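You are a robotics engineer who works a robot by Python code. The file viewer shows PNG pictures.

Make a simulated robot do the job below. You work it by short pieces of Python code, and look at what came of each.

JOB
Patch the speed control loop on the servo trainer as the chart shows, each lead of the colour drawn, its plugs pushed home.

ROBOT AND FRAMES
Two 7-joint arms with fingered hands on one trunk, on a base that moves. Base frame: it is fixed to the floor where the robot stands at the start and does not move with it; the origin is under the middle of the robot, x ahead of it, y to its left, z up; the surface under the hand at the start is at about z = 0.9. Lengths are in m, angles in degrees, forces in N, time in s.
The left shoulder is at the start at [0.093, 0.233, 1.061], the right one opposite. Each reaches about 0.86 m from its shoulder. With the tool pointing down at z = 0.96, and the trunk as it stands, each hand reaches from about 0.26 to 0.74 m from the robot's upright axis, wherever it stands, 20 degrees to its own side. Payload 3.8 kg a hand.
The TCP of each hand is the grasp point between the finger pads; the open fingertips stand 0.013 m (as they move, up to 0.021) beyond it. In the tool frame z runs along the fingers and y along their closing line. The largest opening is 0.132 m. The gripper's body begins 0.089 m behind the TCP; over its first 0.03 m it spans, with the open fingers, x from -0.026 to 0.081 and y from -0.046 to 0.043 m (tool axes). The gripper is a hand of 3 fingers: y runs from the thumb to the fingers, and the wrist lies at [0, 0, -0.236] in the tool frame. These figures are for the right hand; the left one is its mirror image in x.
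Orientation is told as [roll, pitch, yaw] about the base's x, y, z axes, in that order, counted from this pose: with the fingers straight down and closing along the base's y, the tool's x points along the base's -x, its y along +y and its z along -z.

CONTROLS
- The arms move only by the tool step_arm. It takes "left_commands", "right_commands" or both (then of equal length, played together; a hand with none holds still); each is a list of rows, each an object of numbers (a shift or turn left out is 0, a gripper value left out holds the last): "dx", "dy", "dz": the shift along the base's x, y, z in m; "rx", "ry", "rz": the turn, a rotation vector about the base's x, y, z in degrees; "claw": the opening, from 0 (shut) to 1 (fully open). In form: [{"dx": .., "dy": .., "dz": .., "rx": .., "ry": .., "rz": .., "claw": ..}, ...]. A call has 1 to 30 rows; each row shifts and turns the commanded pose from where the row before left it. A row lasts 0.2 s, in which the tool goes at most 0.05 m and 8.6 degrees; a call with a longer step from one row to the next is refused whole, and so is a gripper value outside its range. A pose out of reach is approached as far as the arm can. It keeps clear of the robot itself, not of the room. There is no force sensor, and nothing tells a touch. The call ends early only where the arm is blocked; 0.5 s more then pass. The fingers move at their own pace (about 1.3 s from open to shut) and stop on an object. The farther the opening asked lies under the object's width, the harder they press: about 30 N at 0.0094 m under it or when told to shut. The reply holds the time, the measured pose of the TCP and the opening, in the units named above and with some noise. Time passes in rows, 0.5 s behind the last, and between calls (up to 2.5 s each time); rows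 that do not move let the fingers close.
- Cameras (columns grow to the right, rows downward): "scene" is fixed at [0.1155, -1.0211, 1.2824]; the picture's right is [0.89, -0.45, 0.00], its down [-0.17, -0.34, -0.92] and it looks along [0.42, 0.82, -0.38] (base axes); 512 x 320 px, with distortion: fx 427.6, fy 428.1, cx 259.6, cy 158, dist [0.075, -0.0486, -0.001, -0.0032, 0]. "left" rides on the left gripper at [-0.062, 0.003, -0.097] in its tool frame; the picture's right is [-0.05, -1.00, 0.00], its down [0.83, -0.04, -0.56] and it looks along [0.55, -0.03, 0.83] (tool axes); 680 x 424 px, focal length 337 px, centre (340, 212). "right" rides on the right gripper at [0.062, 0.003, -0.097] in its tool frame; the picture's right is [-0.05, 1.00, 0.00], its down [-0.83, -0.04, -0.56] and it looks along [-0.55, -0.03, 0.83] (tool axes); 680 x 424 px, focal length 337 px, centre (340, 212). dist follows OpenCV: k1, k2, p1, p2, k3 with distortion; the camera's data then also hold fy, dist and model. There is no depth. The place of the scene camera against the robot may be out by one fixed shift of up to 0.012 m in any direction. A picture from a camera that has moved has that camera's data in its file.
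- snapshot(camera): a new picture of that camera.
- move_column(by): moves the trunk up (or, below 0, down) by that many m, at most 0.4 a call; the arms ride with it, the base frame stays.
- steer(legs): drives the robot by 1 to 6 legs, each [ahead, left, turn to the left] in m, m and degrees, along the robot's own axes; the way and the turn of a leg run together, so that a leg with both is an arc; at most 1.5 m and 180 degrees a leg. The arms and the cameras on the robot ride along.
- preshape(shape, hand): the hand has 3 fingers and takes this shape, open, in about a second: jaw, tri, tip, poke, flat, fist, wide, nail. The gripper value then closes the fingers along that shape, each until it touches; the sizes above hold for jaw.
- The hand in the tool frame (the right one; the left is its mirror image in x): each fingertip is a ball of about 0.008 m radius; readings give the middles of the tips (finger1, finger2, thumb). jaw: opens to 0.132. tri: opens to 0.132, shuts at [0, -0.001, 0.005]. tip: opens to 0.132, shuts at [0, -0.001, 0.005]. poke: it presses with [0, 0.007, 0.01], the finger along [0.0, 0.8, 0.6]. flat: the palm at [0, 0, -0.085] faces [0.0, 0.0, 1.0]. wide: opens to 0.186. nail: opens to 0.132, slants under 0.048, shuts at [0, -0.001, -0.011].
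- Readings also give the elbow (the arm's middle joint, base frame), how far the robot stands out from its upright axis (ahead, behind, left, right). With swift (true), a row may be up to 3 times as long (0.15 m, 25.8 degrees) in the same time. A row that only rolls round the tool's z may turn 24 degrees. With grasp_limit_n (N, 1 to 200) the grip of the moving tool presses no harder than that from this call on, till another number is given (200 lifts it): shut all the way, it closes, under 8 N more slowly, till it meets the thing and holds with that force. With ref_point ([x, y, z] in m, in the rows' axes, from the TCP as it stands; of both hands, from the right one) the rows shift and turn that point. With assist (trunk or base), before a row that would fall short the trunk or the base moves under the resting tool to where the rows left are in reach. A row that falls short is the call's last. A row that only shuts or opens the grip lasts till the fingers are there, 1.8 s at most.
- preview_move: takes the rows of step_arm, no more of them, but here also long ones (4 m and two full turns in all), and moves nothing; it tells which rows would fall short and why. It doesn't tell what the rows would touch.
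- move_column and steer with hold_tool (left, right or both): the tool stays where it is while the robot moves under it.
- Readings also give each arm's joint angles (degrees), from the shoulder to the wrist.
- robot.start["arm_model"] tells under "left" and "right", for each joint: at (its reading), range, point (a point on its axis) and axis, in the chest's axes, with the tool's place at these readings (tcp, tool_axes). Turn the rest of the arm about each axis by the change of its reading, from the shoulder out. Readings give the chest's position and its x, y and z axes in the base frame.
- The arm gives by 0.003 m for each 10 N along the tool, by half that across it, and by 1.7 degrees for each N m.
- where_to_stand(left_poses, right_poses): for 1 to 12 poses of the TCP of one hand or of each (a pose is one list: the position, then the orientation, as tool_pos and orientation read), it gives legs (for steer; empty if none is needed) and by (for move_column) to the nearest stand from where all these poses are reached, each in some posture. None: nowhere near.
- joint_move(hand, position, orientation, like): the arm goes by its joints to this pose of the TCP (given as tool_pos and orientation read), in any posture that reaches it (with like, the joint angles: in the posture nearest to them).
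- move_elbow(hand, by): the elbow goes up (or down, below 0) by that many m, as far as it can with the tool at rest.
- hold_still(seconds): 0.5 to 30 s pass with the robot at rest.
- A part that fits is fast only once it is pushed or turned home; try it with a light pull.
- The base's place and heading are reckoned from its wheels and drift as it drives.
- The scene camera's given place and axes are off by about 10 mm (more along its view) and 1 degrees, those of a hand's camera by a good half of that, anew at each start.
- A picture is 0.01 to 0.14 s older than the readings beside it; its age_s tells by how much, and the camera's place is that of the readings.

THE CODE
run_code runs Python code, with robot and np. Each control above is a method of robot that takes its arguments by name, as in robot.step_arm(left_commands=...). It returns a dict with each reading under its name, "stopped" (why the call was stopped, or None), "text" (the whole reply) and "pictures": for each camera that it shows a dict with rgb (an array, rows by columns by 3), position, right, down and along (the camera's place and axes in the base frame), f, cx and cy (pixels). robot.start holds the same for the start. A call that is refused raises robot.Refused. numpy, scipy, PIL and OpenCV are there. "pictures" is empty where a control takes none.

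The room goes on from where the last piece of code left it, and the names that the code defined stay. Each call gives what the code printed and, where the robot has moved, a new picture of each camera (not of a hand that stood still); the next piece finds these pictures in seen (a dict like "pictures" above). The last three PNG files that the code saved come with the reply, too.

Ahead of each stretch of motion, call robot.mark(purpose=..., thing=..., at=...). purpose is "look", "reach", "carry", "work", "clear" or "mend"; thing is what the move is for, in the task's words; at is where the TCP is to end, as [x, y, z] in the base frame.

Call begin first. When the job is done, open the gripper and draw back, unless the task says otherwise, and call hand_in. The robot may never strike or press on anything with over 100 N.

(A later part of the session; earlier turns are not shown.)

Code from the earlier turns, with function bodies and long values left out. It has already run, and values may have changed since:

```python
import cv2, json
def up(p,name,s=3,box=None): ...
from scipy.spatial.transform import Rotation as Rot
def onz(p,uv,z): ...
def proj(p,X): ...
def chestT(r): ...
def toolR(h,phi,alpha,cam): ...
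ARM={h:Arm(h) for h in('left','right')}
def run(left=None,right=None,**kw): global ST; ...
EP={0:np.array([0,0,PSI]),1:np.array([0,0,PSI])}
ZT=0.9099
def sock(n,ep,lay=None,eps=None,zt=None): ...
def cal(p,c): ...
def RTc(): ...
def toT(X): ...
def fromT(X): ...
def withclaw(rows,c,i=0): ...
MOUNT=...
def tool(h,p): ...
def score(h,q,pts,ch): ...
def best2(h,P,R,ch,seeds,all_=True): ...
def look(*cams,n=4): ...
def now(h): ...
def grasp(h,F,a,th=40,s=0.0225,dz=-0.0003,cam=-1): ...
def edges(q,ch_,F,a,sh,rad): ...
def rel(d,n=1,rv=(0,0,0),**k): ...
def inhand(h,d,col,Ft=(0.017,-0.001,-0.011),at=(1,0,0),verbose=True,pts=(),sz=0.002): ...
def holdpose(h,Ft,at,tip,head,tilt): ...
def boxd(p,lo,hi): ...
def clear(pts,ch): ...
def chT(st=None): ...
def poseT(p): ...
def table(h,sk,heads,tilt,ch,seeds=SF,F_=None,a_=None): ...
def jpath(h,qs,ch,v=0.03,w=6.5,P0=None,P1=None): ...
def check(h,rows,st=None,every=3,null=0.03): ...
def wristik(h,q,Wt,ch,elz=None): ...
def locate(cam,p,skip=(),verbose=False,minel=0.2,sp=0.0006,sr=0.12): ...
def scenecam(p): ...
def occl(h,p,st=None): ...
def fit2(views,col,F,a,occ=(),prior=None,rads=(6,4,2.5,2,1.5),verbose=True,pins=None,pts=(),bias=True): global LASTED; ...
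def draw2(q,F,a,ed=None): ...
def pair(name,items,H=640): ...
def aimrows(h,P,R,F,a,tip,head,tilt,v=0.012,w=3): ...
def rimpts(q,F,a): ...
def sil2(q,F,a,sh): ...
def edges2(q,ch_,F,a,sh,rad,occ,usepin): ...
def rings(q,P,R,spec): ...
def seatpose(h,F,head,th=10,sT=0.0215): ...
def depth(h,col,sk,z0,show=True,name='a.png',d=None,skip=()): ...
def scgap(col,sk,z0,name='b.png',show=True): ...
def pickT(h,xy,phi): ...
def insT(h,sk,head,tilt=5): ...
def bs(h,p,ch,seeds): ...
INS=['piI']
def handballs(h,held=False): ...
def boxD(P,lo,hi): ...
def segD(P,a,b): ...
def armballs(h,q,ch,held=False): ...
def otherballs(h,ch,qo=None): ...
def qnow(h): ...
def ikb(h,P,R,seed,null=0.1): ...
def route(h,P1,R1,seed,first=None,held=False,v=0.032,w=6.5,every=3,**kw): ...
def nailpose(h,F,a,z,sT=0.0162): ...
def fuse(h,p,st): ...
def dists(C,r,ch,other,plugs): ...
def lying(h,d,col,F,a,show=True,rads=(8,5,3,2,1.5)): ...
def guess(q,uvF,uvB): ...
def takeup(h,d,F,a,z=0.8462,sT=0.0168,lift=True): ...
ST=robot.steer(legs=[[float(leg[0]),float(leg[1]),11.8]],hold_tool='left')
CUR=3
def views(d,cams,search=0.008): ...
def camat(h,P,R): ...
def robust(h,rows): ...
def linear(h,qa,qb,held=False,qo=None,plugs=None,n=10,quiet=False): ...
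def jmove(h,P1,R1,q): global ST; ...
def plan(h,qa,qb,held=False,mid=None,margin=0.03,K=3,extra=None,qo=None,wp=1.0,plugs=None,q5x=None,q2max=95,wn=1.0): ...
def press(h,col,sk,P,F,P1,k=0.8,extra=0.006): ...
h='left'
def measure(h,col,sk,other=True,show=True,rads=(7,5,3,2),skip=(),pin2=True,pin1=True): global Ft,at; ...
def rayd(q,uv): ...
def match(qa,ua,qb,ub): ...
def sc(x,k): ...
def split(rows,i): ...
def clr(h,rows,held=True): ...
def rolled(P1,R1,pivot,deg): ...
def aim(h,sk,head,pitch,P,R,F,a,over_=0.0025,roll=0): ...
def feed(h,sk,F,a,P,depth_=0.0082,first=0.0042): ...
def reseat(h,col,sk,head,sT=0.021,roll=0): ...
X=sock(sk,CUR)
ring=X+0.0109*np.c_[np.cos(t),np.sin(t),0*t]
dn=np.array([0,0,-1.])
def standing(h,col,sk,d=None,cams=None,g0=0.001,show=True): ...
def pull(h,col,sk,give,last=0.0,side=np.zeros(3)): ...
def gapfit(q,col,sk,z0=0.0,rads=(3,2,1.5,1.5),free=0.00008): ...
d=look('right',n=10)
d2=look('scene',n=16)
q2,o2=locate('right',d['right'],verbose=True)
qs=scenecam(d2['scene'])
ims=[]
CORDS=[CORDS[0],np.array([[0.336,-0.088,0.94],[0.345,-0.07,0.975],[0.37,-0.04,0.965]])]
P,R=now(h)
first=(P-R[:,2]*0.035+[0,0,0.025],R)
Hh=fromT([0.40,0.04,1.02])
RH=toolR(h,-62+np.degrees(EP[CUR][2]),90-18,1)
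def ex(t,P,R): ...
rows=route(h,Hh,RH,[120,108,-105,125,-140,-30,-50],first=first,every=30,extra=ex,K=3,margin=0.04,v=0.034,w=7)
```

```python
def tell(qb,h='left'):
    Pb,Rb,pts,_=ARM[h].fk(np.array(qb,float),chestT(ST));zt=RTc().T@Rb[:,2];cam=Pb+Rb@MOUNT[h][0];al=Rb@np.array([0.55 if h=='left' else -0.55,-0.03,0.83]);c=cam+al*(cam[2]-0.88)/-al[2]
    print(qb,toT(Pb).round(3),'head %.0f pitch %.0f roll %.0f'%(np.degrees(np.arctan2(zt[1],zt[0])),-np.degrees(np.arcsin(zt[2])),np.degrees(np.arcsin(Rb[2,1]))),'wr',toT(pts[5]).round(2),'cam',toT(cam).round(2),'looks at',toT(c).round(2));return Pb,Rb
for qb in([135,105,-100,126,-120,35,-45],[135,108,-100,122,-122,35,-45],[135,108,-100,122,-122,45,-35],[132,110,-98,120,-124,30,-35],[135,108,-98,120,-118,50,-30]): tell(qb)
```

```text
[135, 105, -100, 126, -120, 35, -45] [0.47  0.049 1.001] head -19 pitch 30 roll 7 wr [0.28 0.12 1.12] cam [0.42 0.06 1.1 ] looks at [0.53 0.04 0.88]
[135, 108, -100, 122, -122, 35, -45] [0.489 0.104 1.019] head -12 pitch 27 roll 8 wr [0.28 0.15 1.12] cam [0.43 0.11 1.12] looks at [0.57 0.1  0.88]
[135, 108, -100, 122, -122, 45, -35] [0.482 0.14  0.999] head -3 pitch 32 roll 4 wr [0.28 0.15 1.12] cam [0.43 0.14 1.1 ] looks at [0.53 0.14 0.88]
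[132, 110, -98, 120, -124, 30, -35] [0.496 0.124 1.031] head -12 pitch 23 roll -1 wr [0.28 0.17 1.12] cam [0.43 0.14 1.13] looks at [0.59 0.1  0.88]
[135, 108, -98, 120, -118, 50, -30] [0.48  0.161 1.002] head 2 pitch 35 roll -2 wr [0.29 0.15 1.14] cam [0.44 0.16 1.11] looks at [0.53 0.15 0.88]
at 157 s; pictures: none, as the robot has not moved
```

```python
qb=[140,104,-99,126,-110,60,-42];Hh,RH=tell(qb)
def ex(t,P,R):
    W=P-0.236*R[:,2]
    return [max(0,min(1.025,0.945+0.4*t,1.0+0.2*(1-t))-P[2])/0.01,max(0,min(1.01,0.98+0.4*t)-W[2])/0.004,max(0,P[2]-1.045)/0.01]
rows=route(h,Hh,RH,qb,first=first,every=30,extra=ex,K=4,margin=0.04,v=0.036,w=7.5,mid=[120,92,-97,133,-115,-24,-85])
robust(h,rows);clr(h,rows,False)
```

```text
[140, 104, -99, 126, -110, 60, -42] [0.442 0.102 0.984] head -1 pitch 44 roll 8 wr [0.27 0.1  1.15] cam [0.42 0.09 1.1 ] looks at [0.46 0.11 0.88]
  clearance cm {'wall': 11.8, 'table': 11.6, 'trainer': 7.2, 'chart': 20.8, 'trunk': 12.3, 'plugs': 3.8, 'other': 5.1} end [ 154  103 -114  126 -110   58  -41] cost 22
1 [ 136   36 -111  122  -17  -51 -148] tcp [ 0.33 -0.42  0.93] el [0.27 0.02 1.14] wr [ 0.22 -0.21  0.97] e0.000 m22 [0.39, 0.08, 0.09]
25 [ 149  104 -108  126 -110   59  -42] tcp [0.44 0.1  0.99] el [0.05 0.31 1.15] wr [0.27 0.1  1.15] e0.000 m18 [0.11, 0.25, 0.26]
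25 rows; every row is in reach
   variant ends [ 158  103 -119  126 -110   58  -41] elbow [0.05 0.31 1.16]
   variant ends [ 139  104  -97  126 -110   60  -42] elbow [0.06 0.31 1.15]
   variant ends [ 142  104 -100  126 -110   60  -42] elbow [0.06 0.31 1.15]
   variant ends [ 161  103 -122  126 -110   58  -41] elbow [0.05 0.31 1.16]
[ 136   36 -111  122  -17  -51 -148] [ 0.33 -0.42  0.93] el [0.27 0.03 1.14] {'wall': 39.0, 'table': 6.4, 'trainer': 1.5, 'chart': 19.3, 'trunk': 10.2, 'plugs': 0.2, 'other': 5.3}
[ 138   40 -111  127  -15  -51 -148] [ 0.32 -0.4   0.95] el [0.27 0.04 1.16] {'wall': 37.2, 'table': 8.1, 'trainer': 3.2, 'chart': 20.8, 'trunk': 8.9, 'plugs': 1.9, 'other': 4.3}
[ 140   46 -110  132  -17  -51 -148] [ 0.31 -0.38  0.98] el [0.26 0.07 1.17] {'wall': 34.4, 'table': 10.6, 'trainer': 5.7, 'chart': 22.8, 'trunk': 7.8, 'plugs': 4.6, 'other': 4.3}
[ 138   52 -108  134  -25  -47 -146] [ 0.31 -0.36  1.01] el [0.25 0.11 1.17] {'wall': 30.8, 'table': 12.6, 'trainer': 8.7, 'chart': 24.0, 'trunk': 8.6, 'plugs': 6.7, 'other': 3.2}
[ 134   58 -105  133  -38  -41 -142] [ 0.31 -0.35  1.03] el [0.25 0.14 1.15] {'wall': 27.4, 'table': 12.6, 'trainer': 8.6, 'chart': 24.1, 'trunk': 10.9, 'plugs': 6.5, 'other': 4.0}
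[ 127   64 -102  131  -55  -34 -135] [ 0.32 -0.32  1.04] el [0.23 0.18 1.13] {'wall': 23.6, 'table': 12.1, 'trainer': 7.4, 'chart': 23.2, 'trunk': 14.1, 'plugs': 4.3, 'other': 6.6}
[ 123   72  -99  131  -71  -28 -126] [ 0.32 -0.29  1.04] el [0.21 0.22 1.12] {'wall': 19.9, 'table': 12.1, 'trainer': 7.2, 'chart': 22.8, 'trunk': 16.3, 'plugs': 3.4, 'other': 8.5}
[ 121   79  -97  132  -84  -26 -115] [ 0.32 -0.25  1.05] el [0.18 0.25 1.12] {'wall': 16.9, 'table': 12.6, 'trainer': 7.7, 'chart': 23.0, 'trunk': 16.6, 'plugs': 4.0, 'other': 8.9}
[ 121   85  -98  131  -98  -26 -102] [ 0.33 -0.22  1.05] el [0.15 0.27 1.12] {'wall': 14.7, 'table': 13.2, 'trainer': 8.2, 'chart': 23.0, 'trunk': 17.6, 'plugs': 4.2, 'other': 10.2}
[ 125   90 -101  129 -113  -24  -88] [ 0.35 -0.18  1.05] el [0.13 0.28 1.13] {'wall': 13.3, 'table': 14.3, 'trainer': 9.8, 'chart': 22.7, 'trunk': 19.1, 'plugs': 4.3, 'other': 12.9}
[ 130   94 -105  128 -123  -20  -79] [ 0.37 -0.16  1.04] el [0.11 0.29 1.14] {'wall': 12.6, 'table': 15.5, 'trainer': 10.6, 'chart': 22.4, 'trunk': 21.2, 'plugs': 3.9, 'other': 15.7}
[ 135   96 -108  127 -129  -14  -73] [ 0.39 -0.14  1.04] el [0.1  0.29 1.15] {'wall': 12.2, 'table': 15.5, 'trainer': 10.6, 'chart': 21.8, 'trunk': 23.4, 'plugs': 3.8, 'other': 18.1}
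[ 141   97 -111  127 -133   -6  -69] [ 0.41 -0.12  1.05] el [0.09 0.29 1.15] {'wall': 12.1, 'table': 15.8, 'trainer': 10.8, 'chart': 21.2, 'trunk': 24.8, 'plugs': 4.0, 'other': 20.3}
[ 146   97 -115  127 -133    1  -67] [ 0.43 -0.1   1.05] el [0.09 0.29 1.16] {'wall': 12.1, 'table': 16.2, 'trainer': 11.2, 'chart': 20.9, 'trunk': 25.2, 'plugs': 4.1, 'other': 21.8}
[ 150   97 -116  127 -131   10  -67] [ 0.44 -0.09  1.05] el [0.08 0.29 1.17] {'wall': 12.2, 'table': 16.4, 'trainer': 11.5, 'chart': 21.1, 'trunk': 25.0, 'plugs': 4.5, 'other': 23.0}
[ 153   97 -117  127 -128   18  -66] [ 0.45 -0.07  1.05] el [0.08 0.29 1.17] {'wall': 12.3, 'table': 16.5, 'trainer': 11.5, 'chart': 21.5, 'trunk': 24.7, 'plugs': 4.8, 'other': 24.2}
[ 155   97 -117  128 -125   26  -64] [ 0.46 -0.05  1.04] el [0.08 0.29 1.17] {'wall': 12.4, 'table': 16.3, 'trainer': 11.4, 'chart': 22.1, 'trunk': 24.5, 'plugs': 4.9, 'other': 25.5}
[ 156   97 -117  128 -122   32  -62] [ 0.46 -0.03  1.03] el [0.08 0.29 1.18] {'wall': 12.3, 'table': 16.1, 'trainer': 11.1, 'chart': 23.0, 'trunk': 24.5, 'plugs': 4.7, 'other': 26.4}
[ 157   98 -118  128 -120   37  -59] [ 0.46 -0.01  1.03] el [0.08 0.29 1.17] {'wall': 12.1, 'table': 15.8, 'trainer': 10.9, 'chart': 24.2, 'trunk': 24.7, 'plugs': 4.6, 'other': 27.4}
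[ 157   99 -118  127 -118   42  -56] [0.46 0.02 1.02] el [0.07 0.3  1.17] {'wall': 11.9, 'table': 15.5, 'trainer': 10.6, 'chart': 25.6, 'trunk': 25.0, 'plugs': 4.8, 'other': 28.2}
[ 158  100 -118  127 -116   46  -53] [0.46 0.04 1.01] el [0.07 0.3  1.17] {'wall': 11.6, 'table': 15.1, 'trainer': 10.3, 'chart': 27.1, 'trunk': 25.3, 'plugs': 5.4, 'other': 28.8}
[ 158  101 -118  127 -114   50  -49] [0.45 0.06 1.  ] el [0.06 0.3  1.17] {'wall': 11.4, 'table': 14.4, 'trainer': 9.9, 'chart': 28.2, 'trunk': 25.7, 'plugs': 6.1, 'other': 29.4}
[ 158  102 -118  126 -112   54  -45] [0.45 0.08 0.99] el [0.06 0.3  1.16] {'wall': 11.1, 'table': 13.6, 'trainer': 9.8, 'chart': 29.3, 'trunk': 26.1, 'plugs': 7.1, 'other': 30.1}
[ 158  103 -119  126 -111   57  -43] [0.44 0.09 0.99] el [0.05 0.31 1.16] {'wall': 10.9, 'table': 13.0, 'trainer': 9.8, 'chart': 30.1, 'trunk': 26.4, 'plugs': 7.9, 'other': 30.7}
[ 158  103 -119  126 -110   58  -41] [0.44 0.1  0.99] el [0.05 0.31 1.16] {'wall': 10.8, 'table': 12.7, 'trainer': 9.8, 'chart': 30.6, 'trunk': 26.5, 'plugs': 8.3, 'other': 30.9}
at 157 s; pictures: scene
```

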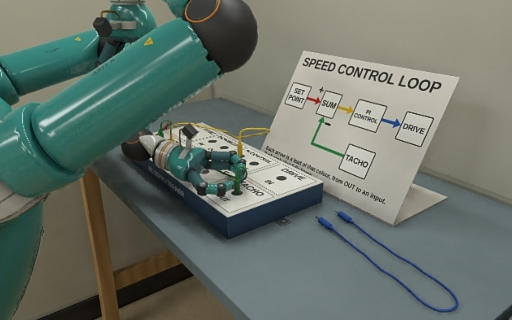

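```python
robot.mark(purpose='reach',thing='red lead',at=Hh.tolist())
run(left=withclaw(rows,0.16,10),grasp_limit_n=200)
d=look(h,'right','scene',n=8);up(d[h],'b.png',2);up(d['right'],'c.png',5,(360,230,600,400));up(d['scene'],'a.png',10,(115,100,215,160))
```

```text
t 162.3 stopped None chest [-0.0444, -0.2353, 1.0484] base [-0.0899, -0.2417, 9.1]
left [0.4214, 0.1655, 0.985] [12.2, -44.7, -7.8] w 0.0198 tips [[-0.0114, 0.0175, -0.0093], [0.0116, 0.0172, -0.0109], [0.0008, -0.0187, -0.012]] q [134.7, 103.6, -94.7, 126.5, -111.1, 60.3, -40.9] elbow [0.0072, 0.3059, 1.1528]
at 162 s; pictures: scene, left, b.png, c.png, a.png
```

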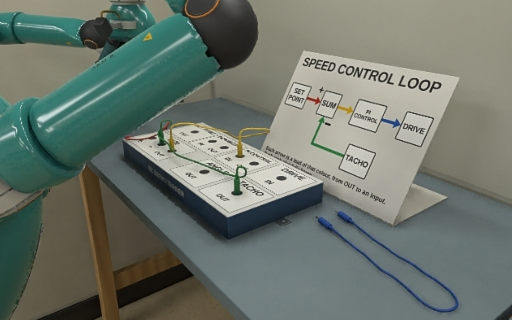

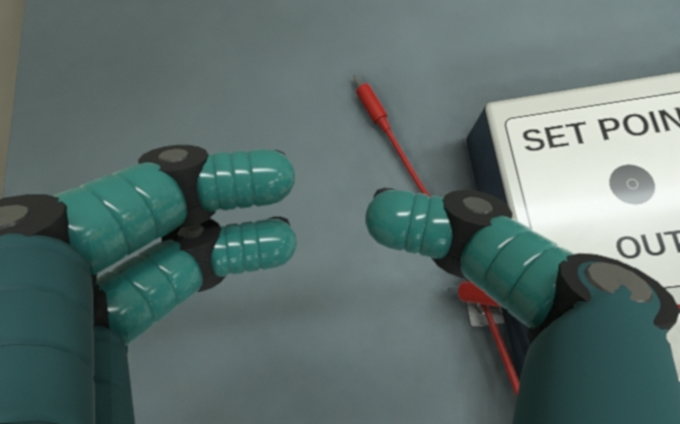

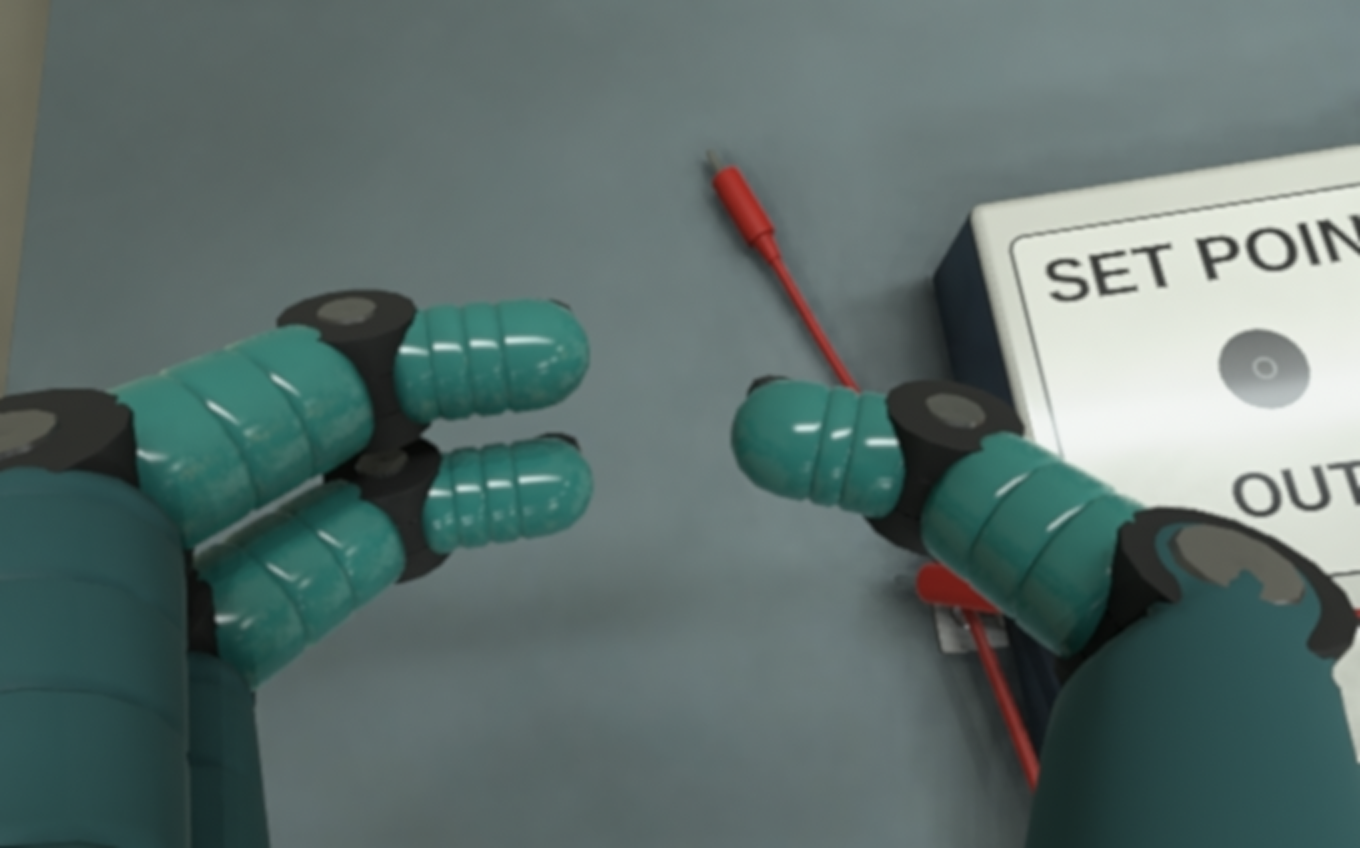

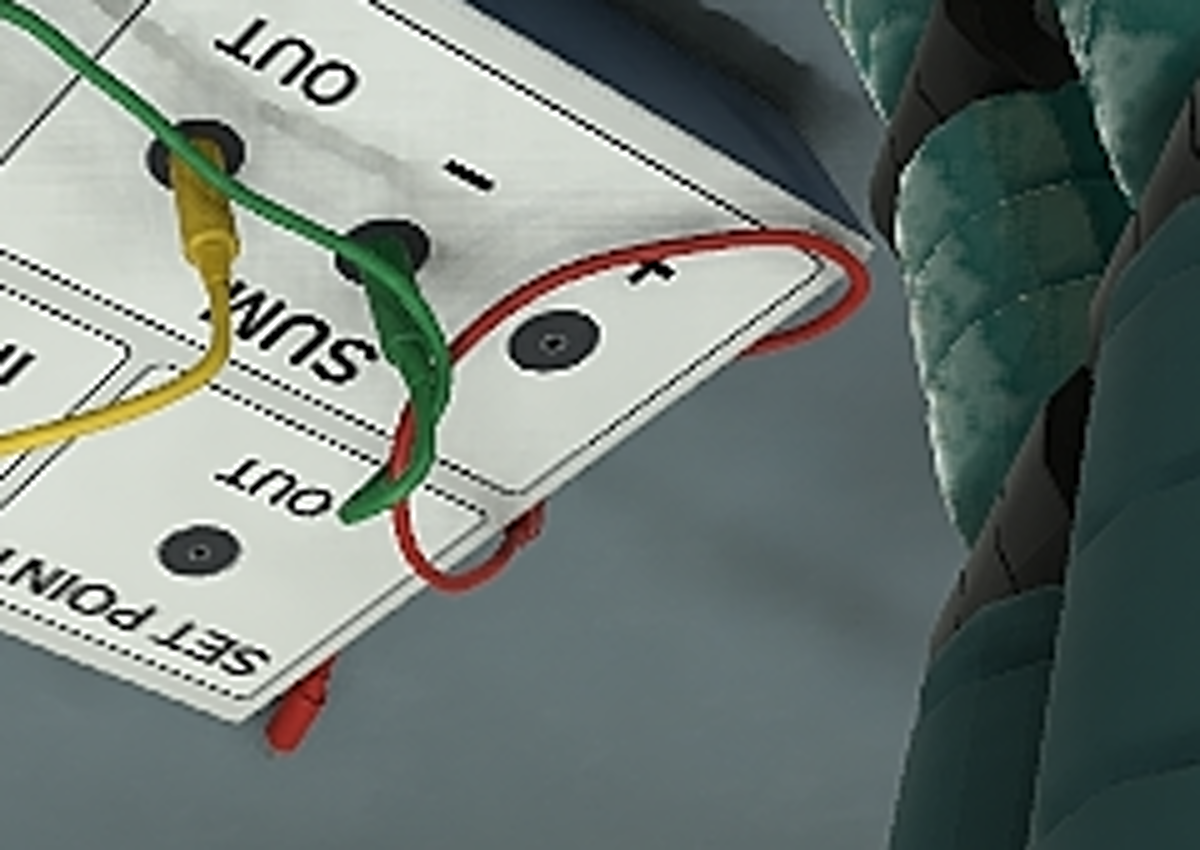

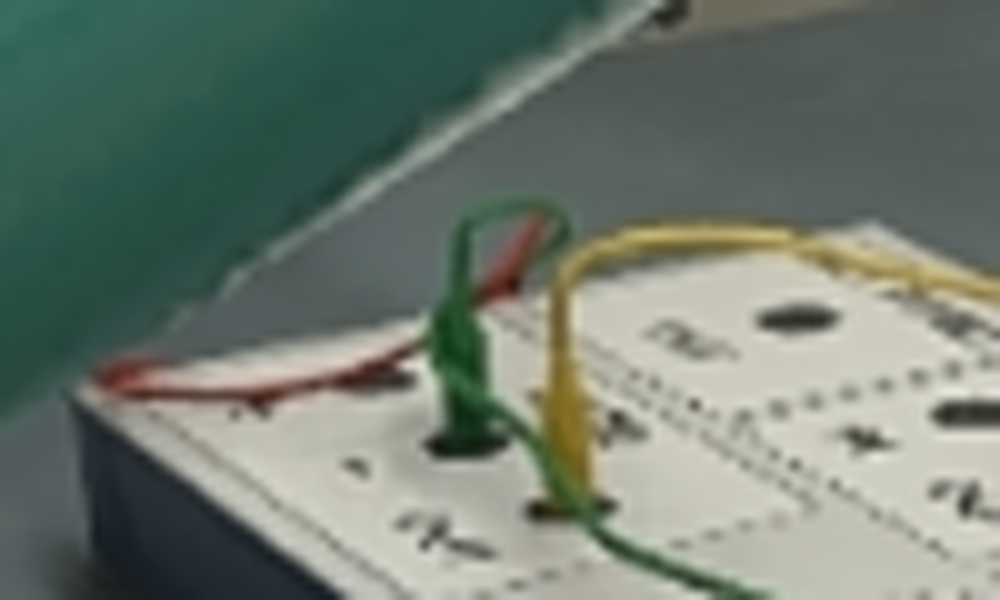

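```python
qL=locate(h,d[h],skip=INS,verbose=True)[0];qR=locate('right',d['right'],verbose=True)[0];qS=scenecam(d['scene'])
F2,a2=lying(h,d,'r',*guess(qL,(362,85),(380,119)));print('r2',toT(F2).round(3),np.degrees(np.arctan2(a2[1],a2[0])-EP[CUR][2]).round(1))
up(d[h],'b.png',9,(430,260,540,345));up(d['right'],'c.png',16,(430,315,485,360))
print('cams',toT(qL['position']).round(3),toT(qR['position']).round(3))
redR=np.array([(745,350),(800,340),(850,305),(858,275),(820,240),(770,235),(680,247),(590,270),(520,305),(455,355),(408,410),(398,470),(402,520),(425,570),(455,585),(490,570),(515,540)])/5+[360,230]
redS=np.array([(100,380),(150,390),(250,398),(330,385),(400,355),(430,338),(480,300),(510,280),(530,240),(545,213)])/10+[115,100]
def rayS(q,uv):
    if 'dist' in q:
        x=cv2.undistortPoints(np.array([[uv]],float),np.array([[q['f'],0,q['cx']],[0,q.get('fy',q['f']),q['cy']],[0,0,1]]),np.array(q['dist'],float))[0,0]
    else: x=[(uv[0]-q['cx'])/q['f'],(uv[1]-q['cy'])/q['f']]
    v=q['along']+q['right']*x[0]+q['down']*x[1];return v/np.linalg.norm(v)
rayd=rayS
C=match(qS,redS,qR,redR)
```

```text
left ['set'] nudge [-0. -0.  0.] [ 0. -0. -0.] rms px 0.00
   right ['sum+', 'sum-', 'sumO', 'set', 'dI', 'dO', 'piI', 'piO', 'ang', 'tac'] nudge [-0.5  0.5  0.2] [-0.04 -0.07 -0.06] rms px 0.08
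plug F [0.5415 0.1636 0.8572] az 29.6 n 46 in tool [  6.  -21.9 173.7] [-0.564  0.477  0.674]
r2 [0.559 0.08  0.857] 20.3
cams [0.411 0.09  1.09 ] [ 0.155 -0.338  1.186]
[125. 138.] [ 0.276 -0.003  0.904] 0.0 mm
[130. 139.] [ 0.281 -0.023  0.906] 0.2 mm
[140.  139.8] [ 0.301 -0.039  0.904] 0.5 mm
[148.  138.5] [ 0.317 -0.052  0.909] 0.1 mm
[155.  135.5] [ 0.331 -0.064  0.917] 0.2 mm
[158.  133.8] [ 0.337 -0.069  0.922] 0.7 mm
[163. 130.] [ 0.349 -0.076  0.931] 0.2 mm
[166. 128.] [ 0.36  -0.069  0.932] 0.2 mm
[168. 124.] [ 0.369 -0.064  0.94 ] 0.1 mm
[169.5 121.3] [ 0.391 -0.026  0.934] 0.0 mm
at 162 s; pictures: a.png, b.png, c.png
```

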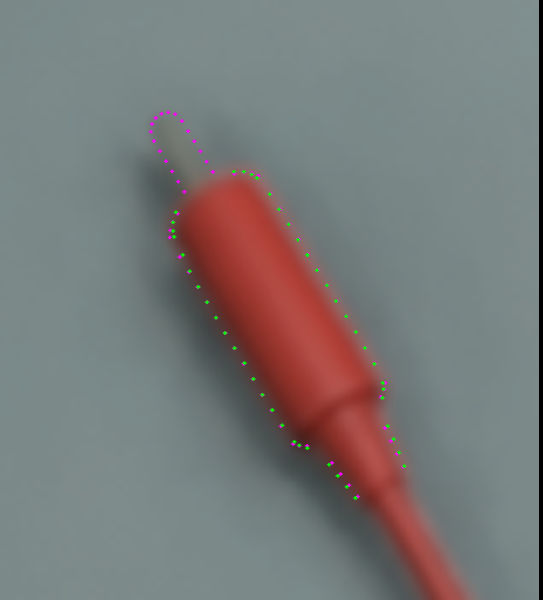

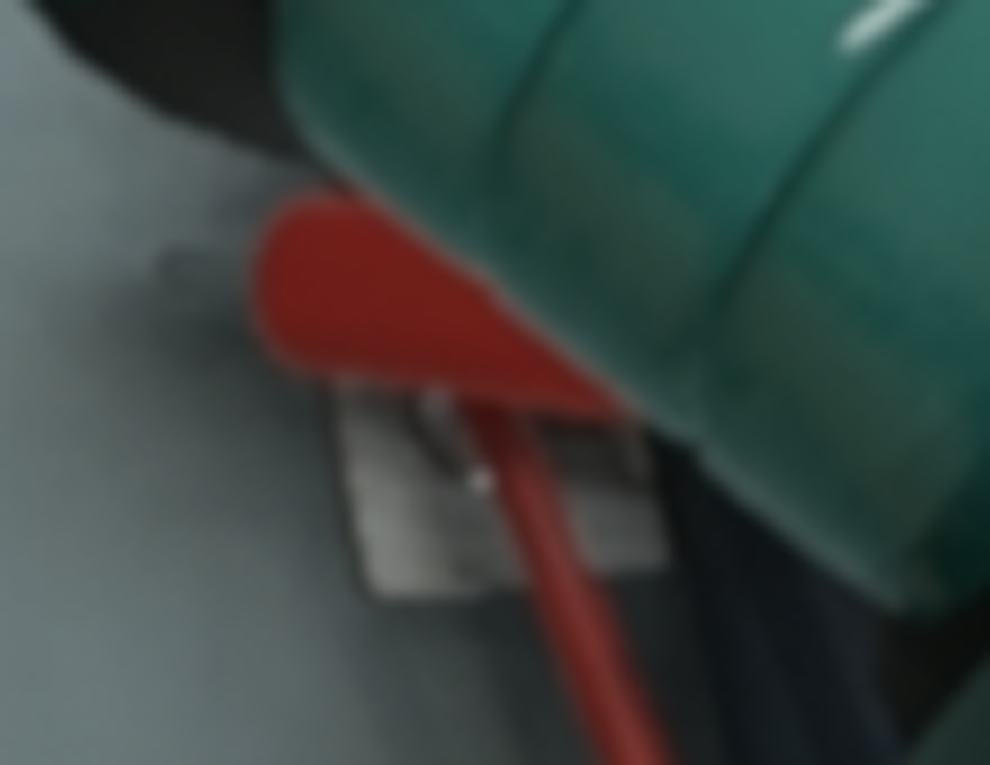

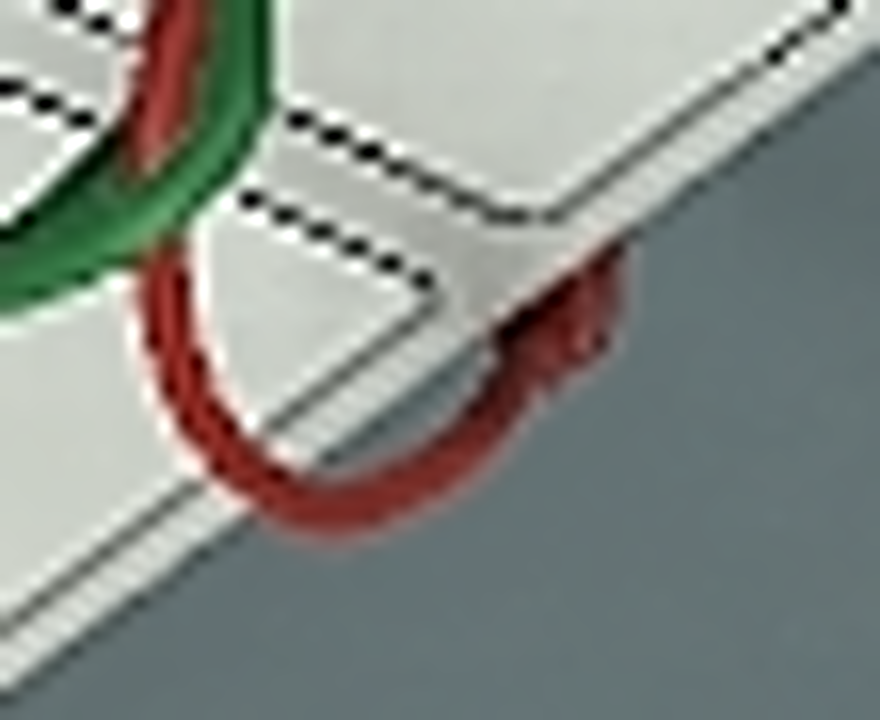

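```python
tip=onz(qL,(449,289),0.853);print('tip',toT(tip).round(3))
r=rayd(qR,(465,334.5));w=qR['position']-tip;b=w@r;ts=[-b+s*np.sqrt(max(0,b*b-(w@w-0.042**2))) for s in(-1,1)]
for t_ in ts:
    S=qR['position']+r*t_;print(toT(S).round(3),proj(qL,S).round(),np.linalg.norm(S-tip))
S=qR['position']+r*ts[0];a1=(tip-S)/np.linalg.norm(tip-S);F1=tip-a1*0.014
F1,a1=fit2([qL,qR],'r',F1,a1,occl(h,d[h],d['st']),prior=lambda F,a:[((F+a*0.012)[2]-0.853)/0.001],rads=(5,3,2,1.5),pins=[False,False])
aT=RTc().T@a1;print('F',toT(F1).round(3),'az %.0f el %.0f'%(np.degrees(np.arctan2(aT[1],aT[0])),np.degrees(np.arcsin(aT[2]))))
pair('a.png',[(q,F1-a1*.014,draw2(q,F1,a1,e),0.035*337/np.linalg.norm(F1-q['position'])) for q,e in zip((qL,qR),LASTED)],600)
```

```text
tip [0.404 0.043 0.853]
[0.399 0.026 0.891] [496. 295.] 0.04199999999999936
[0.432 0.074 0.852] [395. 254.] 0.04199999999999927
F [0.3932 0.0937 0.8629] a [ 0.0705  0.4297 -0.9002] n [26, 8] cost 10.7 sd [0.12 0.39 1.   0.42 1.03] bias [-0.01 -0.01]
F [0.402 0.035 0.863] az 71 el -64
at 162 s; pictures: a.png
```

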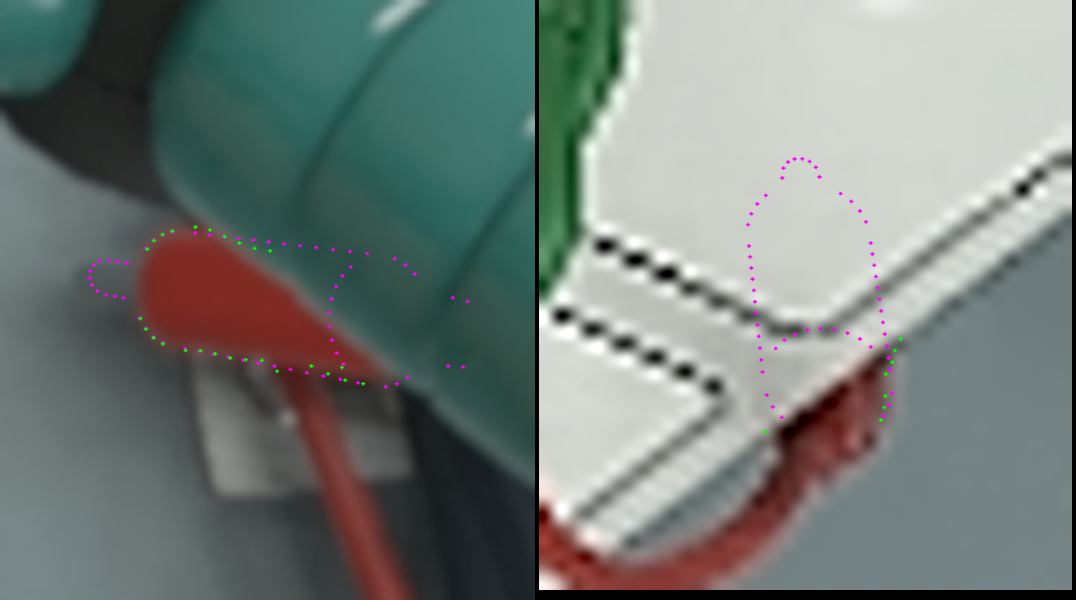

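```python
print(ARM[h].lo,ARM[h].hi)
def sidegrasp(F,a,spin=0,Ft=(0.0162,-0.001,-0.0088)):
    u=RTc()@[1.,0,0];y=u-a*(a@u);y/=np.linalg.norm(y);y=Rot.from_rotvec(-a*spin,degrees=True).apply(y);R=np.array([a,y,np.cross(a,y)]).T
    return F-R@np.array(Ft),R
seeds=[[128,80,-120,117,-130,-38,-58],[128,100,-110,110,10,60,130],[128,100,-110,110,-20,60,130],[100,100,-90,110,-160,-60,-30]]
for spin in(0,10,20):
    G,RG=sidegrasp(F1,a1,spin);zt=RTc().T@RG[:,2];print('spin',spin,toT(G).round(3),'head %.0f pitch %.0f'%(np.degrees(np.arctan2(zt[1],zt[0])),-np.degrees(np.arcsin(zt[2]))))
    for s_ in seeds[:2]:
        s,q_,el=best2(h,*poseT((G,RG)),chT(),[s_]);print('   ',round(s,1),q_.round(),np.round(el,2))
for sk_ in('set','sum+'):
  for hd in(-90,-75,-60):
    for s_ in seeds[:2]:
        s,q_,el=best2(h,*insT(h,sk_,hd),chT(),[s_]);print(sk_,hd,round(s,1),q_.round(),np.round(el,2))
G2,RG2=nailpose(h,F2,a2,0.8462)
for s_ in([130,80,-100,95,-70,85,120],[130,80,-100,95,-70,85,-160]):
    s,q_,el=best2(h,*poseT((G2,RG2)),chT(),[s_]);print('r2',round(s,1),q_.round(),np.round(el,2))
```

```text
[ -66.  -23. -147.    2. -164. -115. -172.] [170. 147. 147. 144. 164. 115. 172.]
spin 0 [0.4   0.021 0.874] head -90 pitch 25
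    2.8 [ 136.   80. -144.   85. -161.  -67.  -44.] [0.16 0.25 1.15]
    25.4 [ 122.   86. -121.   86.    6.   65.  147.] [0.14 0.28 1.12]
spin 10 [0.402 0.021 0.874] head -79 pitch 23
    3.6 [ 137.   88. -143.   94. -158.  -55.  -47.] [0.13 0.28 1.15]
    28.7 [ 120.   93. -118.   95.    9.   52.  143.] [0.11 0.3  1.12]
spin 20 [0.403 0.021 0.875] head -69 pitch 20
    7.5 [ 132.   96. -135.  104. -156.  -42.  -51.] [0.1  0.3  1.14]
    34.7 [ 111.   99. -109.  104.   14.   40.  137.] [0.08 0.31 1.11]
set -90 19.5 [ 123.   71. -127.   77. -145.  -73.  -37.] [0.21 0.22 1.11]
set -90 26.2 [ 119.   73. -121.   77.   31.   71.  145.] [0.2  0.23 1.1 ]
set -75 24.9 [ 121.   81. -121.   94. -139.  -52.  -44.] [0.17 0.26 1.12]
set -75 32.4 [ 115.   83. -112.   94.   36.   50.  140.] [0.16 0.27 1.1 ]
set -60 35.0 [ 113.   89. -109.  109. -122.  -33.  -61.] [0.13 0.29 1.1 ]
set -60 34.9 [ 82.  89. -71. 109.  37.  24. 136.] [0.11 0.31 1.05]
sum+ -90 12.4 [ 130.   89. -134.  104. -152.  -64.  -44.] [0.13 0.28 1.14]
sum+ -90 30.1 [ 117.   93. -116.  105.   22.   61.  142.] [0.11 0.3  1.11]
sum+ -75 18.3 [ 122.  100. -124.  117. -146.  -46.  -49.] [0.08 0.31 1.12]
sum+ -75 26.8 [ 62. 100. -56. 117.  21.  41. 145.] [0.05 0.33 1.08]
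sum+ -60 16.3 [  24.   99.  -18.  128. -139.  -22.  -54.] [0.01 0.34 1.06]
sum+ -60 16.3 [ 24.  99. -17. 128.  40.  22. 127.] [0.01 0.34 1.06]
r2 35.4 [ 126.   56. -107.   52.  -63.   80.  128.] [0.26 0.14 1.12]
r2 -99 [0. 0. 0. 0. 0. 0. 0.] [0. 0. 0.]
at 162 s; pictures: none, as the robot has not moved
```

```python
CORDS=[CORDS[0],np.array([[0.336,-0.088,0.94],[0.35,-0.08,0.965],[0.375,-0.065,0.95]]),np.array([[0.36,-0.069,0.932],[0.391,-0.026,0.934],[0.396,0.015,0.905],[0.402,0.035,0.863]])]
G,RG=sidegrasp(F1,a1,8);Hh,RH=G-RG[:,2]*0.04,RG
rows=route(h,Hh,RH,[120,95,-118,96,9,54,143],every=30,extra=lambda t,P,R:[max(0,0.89+0.12*(1-t)-P[2])/0.01],K=3,margin=0.035,v=0.03,w=8.0)
robust(h,rows);clr(h,rows,False)
```

```text
plugs': 4.3, 'other': 32.2} end [ 117   96 -113   90    4   61  148] cost 7
1 [ 135  104  -94  126 -110   61  -39] tcp [0.44 0.1  0.99] el [0.06 0.31 1.15] wr [0.27 0.1  1.15] e0.000 m17 [0.1, 0.25, 0.26]
31 [121 100 -98  94 -25  62 109] tcp [0.4  0.07 0.94] el [0.08 0.31 1.13] wr [0.37 0.25 1.09] e0.000 m47 [0.11, 0.21, 0.33]
41 [ 112   96 -107   90    2   61  149] tcp [0.4  0.06 0.89] el [0.1  0.31 1.11] wr [0.36 0.27 0.98] e0.000 m22 [0.11, 0.13, 0.33]
41 rows; every row is in reach
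   variant ends [ 117   96 -113   90    4   61  148] elbow [0.1  0.3  1.12]
   variant ends [106  97 -99  91   0  61 151] elbow [0.09 0.31 1.11]
   variant ends [ 117   96 -114   90    4   61  147] elbow [0.1  0.3  1.12]
   variant ends [ 108   97 -102   90    0   61  150] elbow [0.09 0.31 1.11]
[ 135  104  -94  126 -110   60  -39] [0.44 0.1  0.99] el [0.06 0.31 1.15] {'wall': 10.5, 'table': 12.7, 'trainer': 10.1, 'chart': 30.4, 'trunk': 26.5, 'plugs': 8.5, 'other': 30.8}
[ 135  104  -94  125 -108   61  -34] [0.44 0.1  0.99] el [0.06 0.31 1.15] {'wall': 10.5, 'table': 13.1, 'trainer': 11.0, 'chart': 30.4, 'trunk': 26.7, 'plugs': 9.3, 'other': 31.1}
[ 136  104  -93  125 -106   61  -29] [0.44 0.1  1.  ] el [0.06 0.31 1.16] {'wall': 10.5, 'table': 13.6, 'trainer': 12.0, 'chart': 30.4, 'trunk': 27.1, 'plugs': 10.4, 'other': 31.5}
[ 137  104  -93  124 -103   62  -23] [0.44 0.1  1.  ] el [0.06 0.31 1.16] {'wall': 10.6, 'table': 14.0, 'trainer': 12.6, 'chart': 30.4, 'trunk': 27.4, 'plugs': 11.4, 'other': 31.9}
[ 137  104  -92  123 -101   62  -17] [0.44 0.1  1.01] el [0.06 0.31 1.16] {'wall': 10.6, 'table': 14.4, 'trainer': 13.2, 'chart': 30.5, 'trunk': 27.7, 'plugs': 12.4, 'other': 32.3}
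[138 104 -92 122 -98  63 -11] [0.44 0.1  1.01] el [0.06 0.31 1.16] {'wall': 10.6, 'table': 14.7, 'trainer': 13.6, 'chart': 30.7, 'trunk': 28.0, 'plugs': 12.5, 'other': 32.8}
[138 104 -91 120 -95  63  -6] [0.44 0.09 1.02] el [0.06 0.31 1.16] {'wall': 10.6, 'table': 14.9, 'trainer': 13.5, 'chart': 30.9, 'trunk': 28.3, 'plugs': 12.3, 'other': 33.3}
[138 104 -91 119 -92  63   0] [0.43 0.09 1.02] el [0.06 0.31 1.16] {'wall': 10.6, 'table': 14.9, 'trainer': 13.3, 'chart': 31.1, 'trunk': 28.6, 'plugs': 12.1, 'other': 33.8}
[138 103 -91 118 -90  63   5] [0.43 0.09 1.02] el [0.06 0.31 1.16] {'wall': 10.6, 'table': 14.8, 'trainer': 13.1, 'chart': 31.4, 'trunk': 29.0, 'plugs': 11.8, 'other': 34.3}
[138 103 -91 117 -87  63  10] [0.43 0.09 1.01] el [0.06 0.31 1.16] {'wall': 10.7, 'table': 14.7, 'trainer': 12.8, 'chart': 31.6, 'trunk': 29.4, 'plugs': 11.5, 'other': 34.7}
[138 103 -91 116 -84  63  15] [0.43 0.09 1.01] el [0.06 0.31 1.16] {'wall': 10.7, 'table': 14.5, 'trainer': 12.4, 'chart': 31.9, 'trunk': 29.8, 'plugs': 11.2, 'other': 35.2}
[138 103 -92 114 -81  63  20] [0.43 0.09 1.01] el [0.06 0.31 1.16] {'wall': 10.7, 'table': 14.4, 'trainer': 12.1, 'chart': 32.2, 'trunk': 30.1, 'plugs': 10.8, 'other': 35.7}
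[137 103 -92 113 -78  63  25] [0.42 0.09 1.  ] el [0.06 0.31 1.16] {'wall': 10.7, 'table': 14.1, 'trainer': 11.7, 'chart': 32.5, 'trunk': 30.5, 'plugs': 10.4, 'other': 36.0}
[137 103 -92 112 -75  63  30] [0.42 0.08 1.  ] el [0.06 0.31 1.16] {'wall': 10.7, 'table': 13.6, 'trainer': 11.3, 'chart': 32.9, 'trunk': 30.7, 'plugs': 10.1, 'other': 35.9}
[136 103 -93 111 -72  63  34] [0.42 0.08 1.  ] el [0.06 0.31 1.16] {'wall': 10.7, 'table': 13.2, 'trainer': 10.9, 'chart': 32.9, 'trunk': 30.9, 'plugs': 9.7, 'other': 35.4}
[136 103 -93 109 -69  62  39] [0.42 0.08 0.99] el [0.06 0.31 1.16] {'wall': 10.7, 'table': 12.7, 'trainer': 10.6, 'chart': 33.0, 'trunk': 31.1, 'plugs': 9.3, 'other': 34.9}
[135 102 -94 108 -66  62  44] [0.42 0.08 0.99] el [0.06 0.31 1.16] {'wall': 10.7, 'table': 12.3, 'trainer': 10.3, 'chart': 32.8, 'trunk': 31.3, 'plugs': 9.0, 'other': 34.5}
[135 102 -95 107 -63  62  48] [0.42 0.08 0.98] el [0.06 0.31 1.15] {'wall': 10.8, 'table': 11.9, 'trainer': 10.0, 'chart': 32.6, 'trunk': 31.5, 'plugs': 8.7, 'other': 34.1}
[134 102 -95 105 -60  62  53] [0.42 0.08 0.98] el [0.07 0.31 1.15] {'wall': 10.8, 'table': 11.6, 'trainer': 9.7, 'chart': 32.4, 'trunk': 31.5, 'plugs': 8.4, 'other': 33.9}
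[133 102 -96 104 -57  62  57] [0.41 0.08 0.97] el [0.07 0.31 1.15] {'wall': 10.8, 'table': 11.4, 'trainer': 9.5, 'chart': 32.2, 'trunk': 31.5, 'plugs': 8.2, 'other': 33.8}
[133 102 -96 103 -54  61  62] [0.41 0.08 0.97] el [0.07 0.31 1.15] {'wall': 10.8, 'table': 11.2, 'trainer': 9.2, 'chart': 32.1, 'trunk': 31.5, 'plugs': 7.9, 'other': 33.7}
[132 102 -97 102 -51  61  66] [0.41 0.08 0.97] el [0.07 0.31 1.15] {'wall': 10.8, 'table': 11.0, 'trainer': 9.0, 'chart': 31.9, 'trunk': 31.5, 'plugs': 7.7, 'other': 33.8}
[131 102 -98 101 -48  61  71] [0.41 0.08 0.96] el [0.07 0.31 1.15] {'wall': 10.8, 'table': 10.6, 'trainer': 8.7, 'chart': 31.8, 'trunk': 31.5, 'plugs': 7.5, 'other': 33.9}
[131 101 -98 100 -45  61  75] [0.41 0.08 0.96] el [0.07 0.31 1.15] {'wall': 10.8, 'table': 10.2, 'trainer': 8.6, 'chart': 31.7, 'trunk': 31.5, 'plugs': 7.3, 'other': 34.1}
[130 101 -99  99 -42  61  80] [0.41 0.08 0.96] el [0.07 0.31 1.15] {'wall': 10.8, 'table': 9.8, 'trainer': 8.4, 'chart': 31.6, 'trunk': 31.5, 'plugs': 7.1, 'other': 34.1}
[ 130  101 -100   98  -39   61   85] [0.41 0.07 0.96] el [0.07 0.31 1.15] {'wall': 10.8, 'table': 9.1, 'trainer': 8.2, 'chart': 31.5, 'trunk': 31.5, 'plugs': 7.0, 'other': 34.2}
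[ 129  101 -101   97  -36   61   89] [0.41 0.07 0.95] el [0.07 0.31 1.14] {'wall': 10.8, 'table': 8.4, 'trainer': 8.1, 'chart': 31.4, 'trunk': 31.5, 'plugs': 6.8, 'other': 34.4}
[ 128  101 -101   96  -33   61   94] [0.41 0.07 0.95] el [0.08 0.31 1.14] {'wall': 10.8, 'table': 7.7, 'trainer': 7.9, 'chart': 31.3, 'trunk': 31.5, 'plugs': 6.6, 'other': 34.7}
[ 128  100 -102   95  -30   61   99] [0.41 0.07 0.95] el [0.08 0.31 1.14] {'wall': 10.8, 'table': 7.0, 'trainer': 7.7, 'chart': 31.2, 'trunk': 31.5, 'plugs': 6.4, 'other': 35.1}
[ 127  100 -103   94  -27   61  103] [0.4  0.07 0.94] el [0.08 0.31 1.14] {'wall': 10.8, 'table': 6.4, 'trainer': 7.5, 'chart': 31.1, 'trunk': 31.5, 'plugs': 6.2, 'other': 35.6}
[ 126  100 -104   94  -24   61  108] [0.4  0.07 0.94] el [0.08 0.31 1.14] {'wall': 10.9, 'table': 5.9, 'trainer': 7.2, 'chart': 31.0, 'trunk': 31.5, 'plugs': 5.9, 'other': 35.8}
[ 125   99 -105   93  -21   61  112] [0.4  0.07 0.94] el [0.08 0.31 1.14] {'wall': 10.9, 'table': 5.4, 'trainer': 6.9, 'chart': 30.9, 'trunk': 31.5, 'plugs': 5.6, 'other': 35.8}
[ 124   99 -106   93  -18   61  117] [0.4  0.06 0.93] el [0.08 0.31 1.14] {'wall': 10.9, 'table': 5.0, 'trainer': 6.6, 'chart': 30.8, 'trunk': 31.5, 'plugs': 5.3, 'other': 35.7}
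[ 123   99 -107   92  -15   61  121] [0.4  0.06 0.93] el [0.09 0.31 1.13] {'wall': 10.9, 'table': 4.6, 'trainer': 6.2, 'chart': 30.7, 'trunk': 31.5, 'plugs': 4.9, 'other': 35.7}
[ 122   98 -108   92  -12   61  126] [0.4  0.06 0.92] el [0.09 0.31 1.13] {'wall': 11.0, 'table': 4.2, 'trainer': 5.8, 'chart': 30.6, 'trunk': 31.5, 'plugs': 4.6, 'other': 35.6}
[ 121   98 -109   91   -9   61  130] [0.4  0.06 0.92] el [0.09 0.3  1.13] {'wall': 11.0, 'table': 3.9, 'trainer': 5.5, 'chart': 30.5, 'trunk': 31.5, 'plugs': 4.2, 'other': 35.6}
[ 120   97 -110   91   -6   61  134] [0.4  0.06 0.91] el [0.09 0.3  1.13] {'wall': 11.0, 'table': 3.6, 'trainer': 5.1, 'chart': 30.3, 'trunk': 31.5, 'plugs': 3.8, 'other': 35.5}
[ 119   97 -111   91   -3   61  139] [0.4  0.06 0.9 ] el [0.09 0.3  1.12] {'wall': 11.1, 'table': 3.4, 'trainer': 4.8, 'chart': 30.2, 'trunk': 31.5, 'plugs': 3.6, 'other': 35.5}
[ 118   96 -112   91    0   61  143] [0.4  0.06 0.9 ] el [0.1  0.3  1.12] {'wall': 11.1, 'table': 3.2, 'trainer': 4.6, 'chart': 30.0, 'trunk': 31.5, 'plugs': 3.4, 'other': 35.4}
[ 117   96 -113   90    3   61  146] [0.4  0.06 0.89] el [0.1  0.3  1.12] {'wall': 11.1, 'table': 2.8, 'trainer': 4.6, 'chart': 30.0, 'trunk': 31.5, 'plugs': 3.2, 'other': 35.4}
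[ 117   96 -113   90    4   61  148] [0.4  0.06 0.89] el [0.1  0.3  1.12] {'wall': 11.1, 'table': 2.5, 'trainer': 4.6, 'chart': 29.9, 'trunk': 31.5, 'plugs': 3.1, 'other': 35.4}
at 162 s; pictures: scene
```

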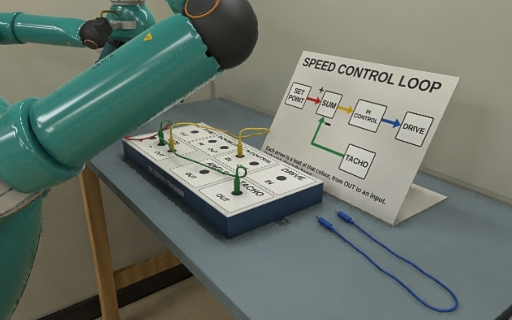

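```python
robot.mark(purpose='reach',thing='red lead, first plug',at=G.tolist())
rA,rB=split(withclaw(rows,0.18,2),26);run(left=rA);run(left=rB)
def standplug(col,F,a,rads=(8,5,3,2,1.5),pin=False):
    d=look(h,'right',n=6);qL=locate(h,d[h],skip=INS,verbose=True)[0];qR=locate('right',d['right'])[0];P,R=tool(h,d[h]);P=P+qL['position']-cal(d[h],h)['position']
    F,a=fit2([qL,qR],col,F,a,occl(h,d[h],d['st']),prior=lambda F,a:[((F+a*0.012)[2]-0.853)/0.0007],rads=rads,pins=[pin,False])
    aT=RTc().T@a;print('F',toT(F).round(4),'az %.0f el %.0f'%(np.degrees(np.arctan2(aT[1],aT[0])),np.degrees(np.arcsin(aT[2]))),'in tool',(R.T@(F-P)*1000).round(1),(R.T@a).round(3))
    pair('a.png',[(q,F-a*.014,draw2(q,F,a,e),0.035*337/np.linalg.norm(F-q['position'])) for q,e in zip((qL,qR),LASTED)],600);return d,P,R,F,a
d,P,R,F,a=standplug('r',F1,a1);up(d[h],'b.png',2);up(d['right'],'c.png',5,(360,230,600,400))
```

```text
t 168.2 stopped None chest [-0.0449, -0.2346, 1.0436] base [-0.0899, -0.2417, 9.1]
left [0.3923, 0.1319, 0.9549] [40.1, 17.6, -173.6] w 0.0229 tips [[-0.0121, 0.0193, -0.0102], [0.0119, 0.0202, -0.0109], [-0.0001, -0.0214, -0.0121]] q [135.6, 101.1, -106.8, 96.9, -35.7, 61.3, 89.3] elbow [0.0241, 0.3083, 1.1442]
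t 171.7 stopped None chest [-0.0443, -0.2353, 1.0458] base [-0.0899, -0.2417, 9.1]
left [0.3842, 0.1156, 0.8905] [24.6, -64.2, -99.2] w 0.0229 tips [[-0.0121, 0.0193, -0.0102], [0.0119, 0.0202, -0.0109], [-0.0001, -0.0214, -0.0121]] q [119.9, 95.7, -116.3, 89.9, 4.2, 61.6, 147.3] elbow [0.052, 0.3056, 1.1229]
   left ['sum+', 'set'] nudge [ 0.4 -0.3 -0.5] [0.08 0.01 0.08] rms px 0.05
F [0.3963 0.0871 0.8621] a [ 0.1644  0.1979 -0.9663] n [39, 8] cost 9.6 sd [0.15 0.37 0.35 0.34 0.36] bias [ 1.25 -0.01]
F [0.4035 0.0285 0.8621] az 41 el -75 in tool [14.6  0.1 38.9] [0.966 0.026 0.256]
at 172 s; pictures: scene, left, a.png, b.png, c.png
```

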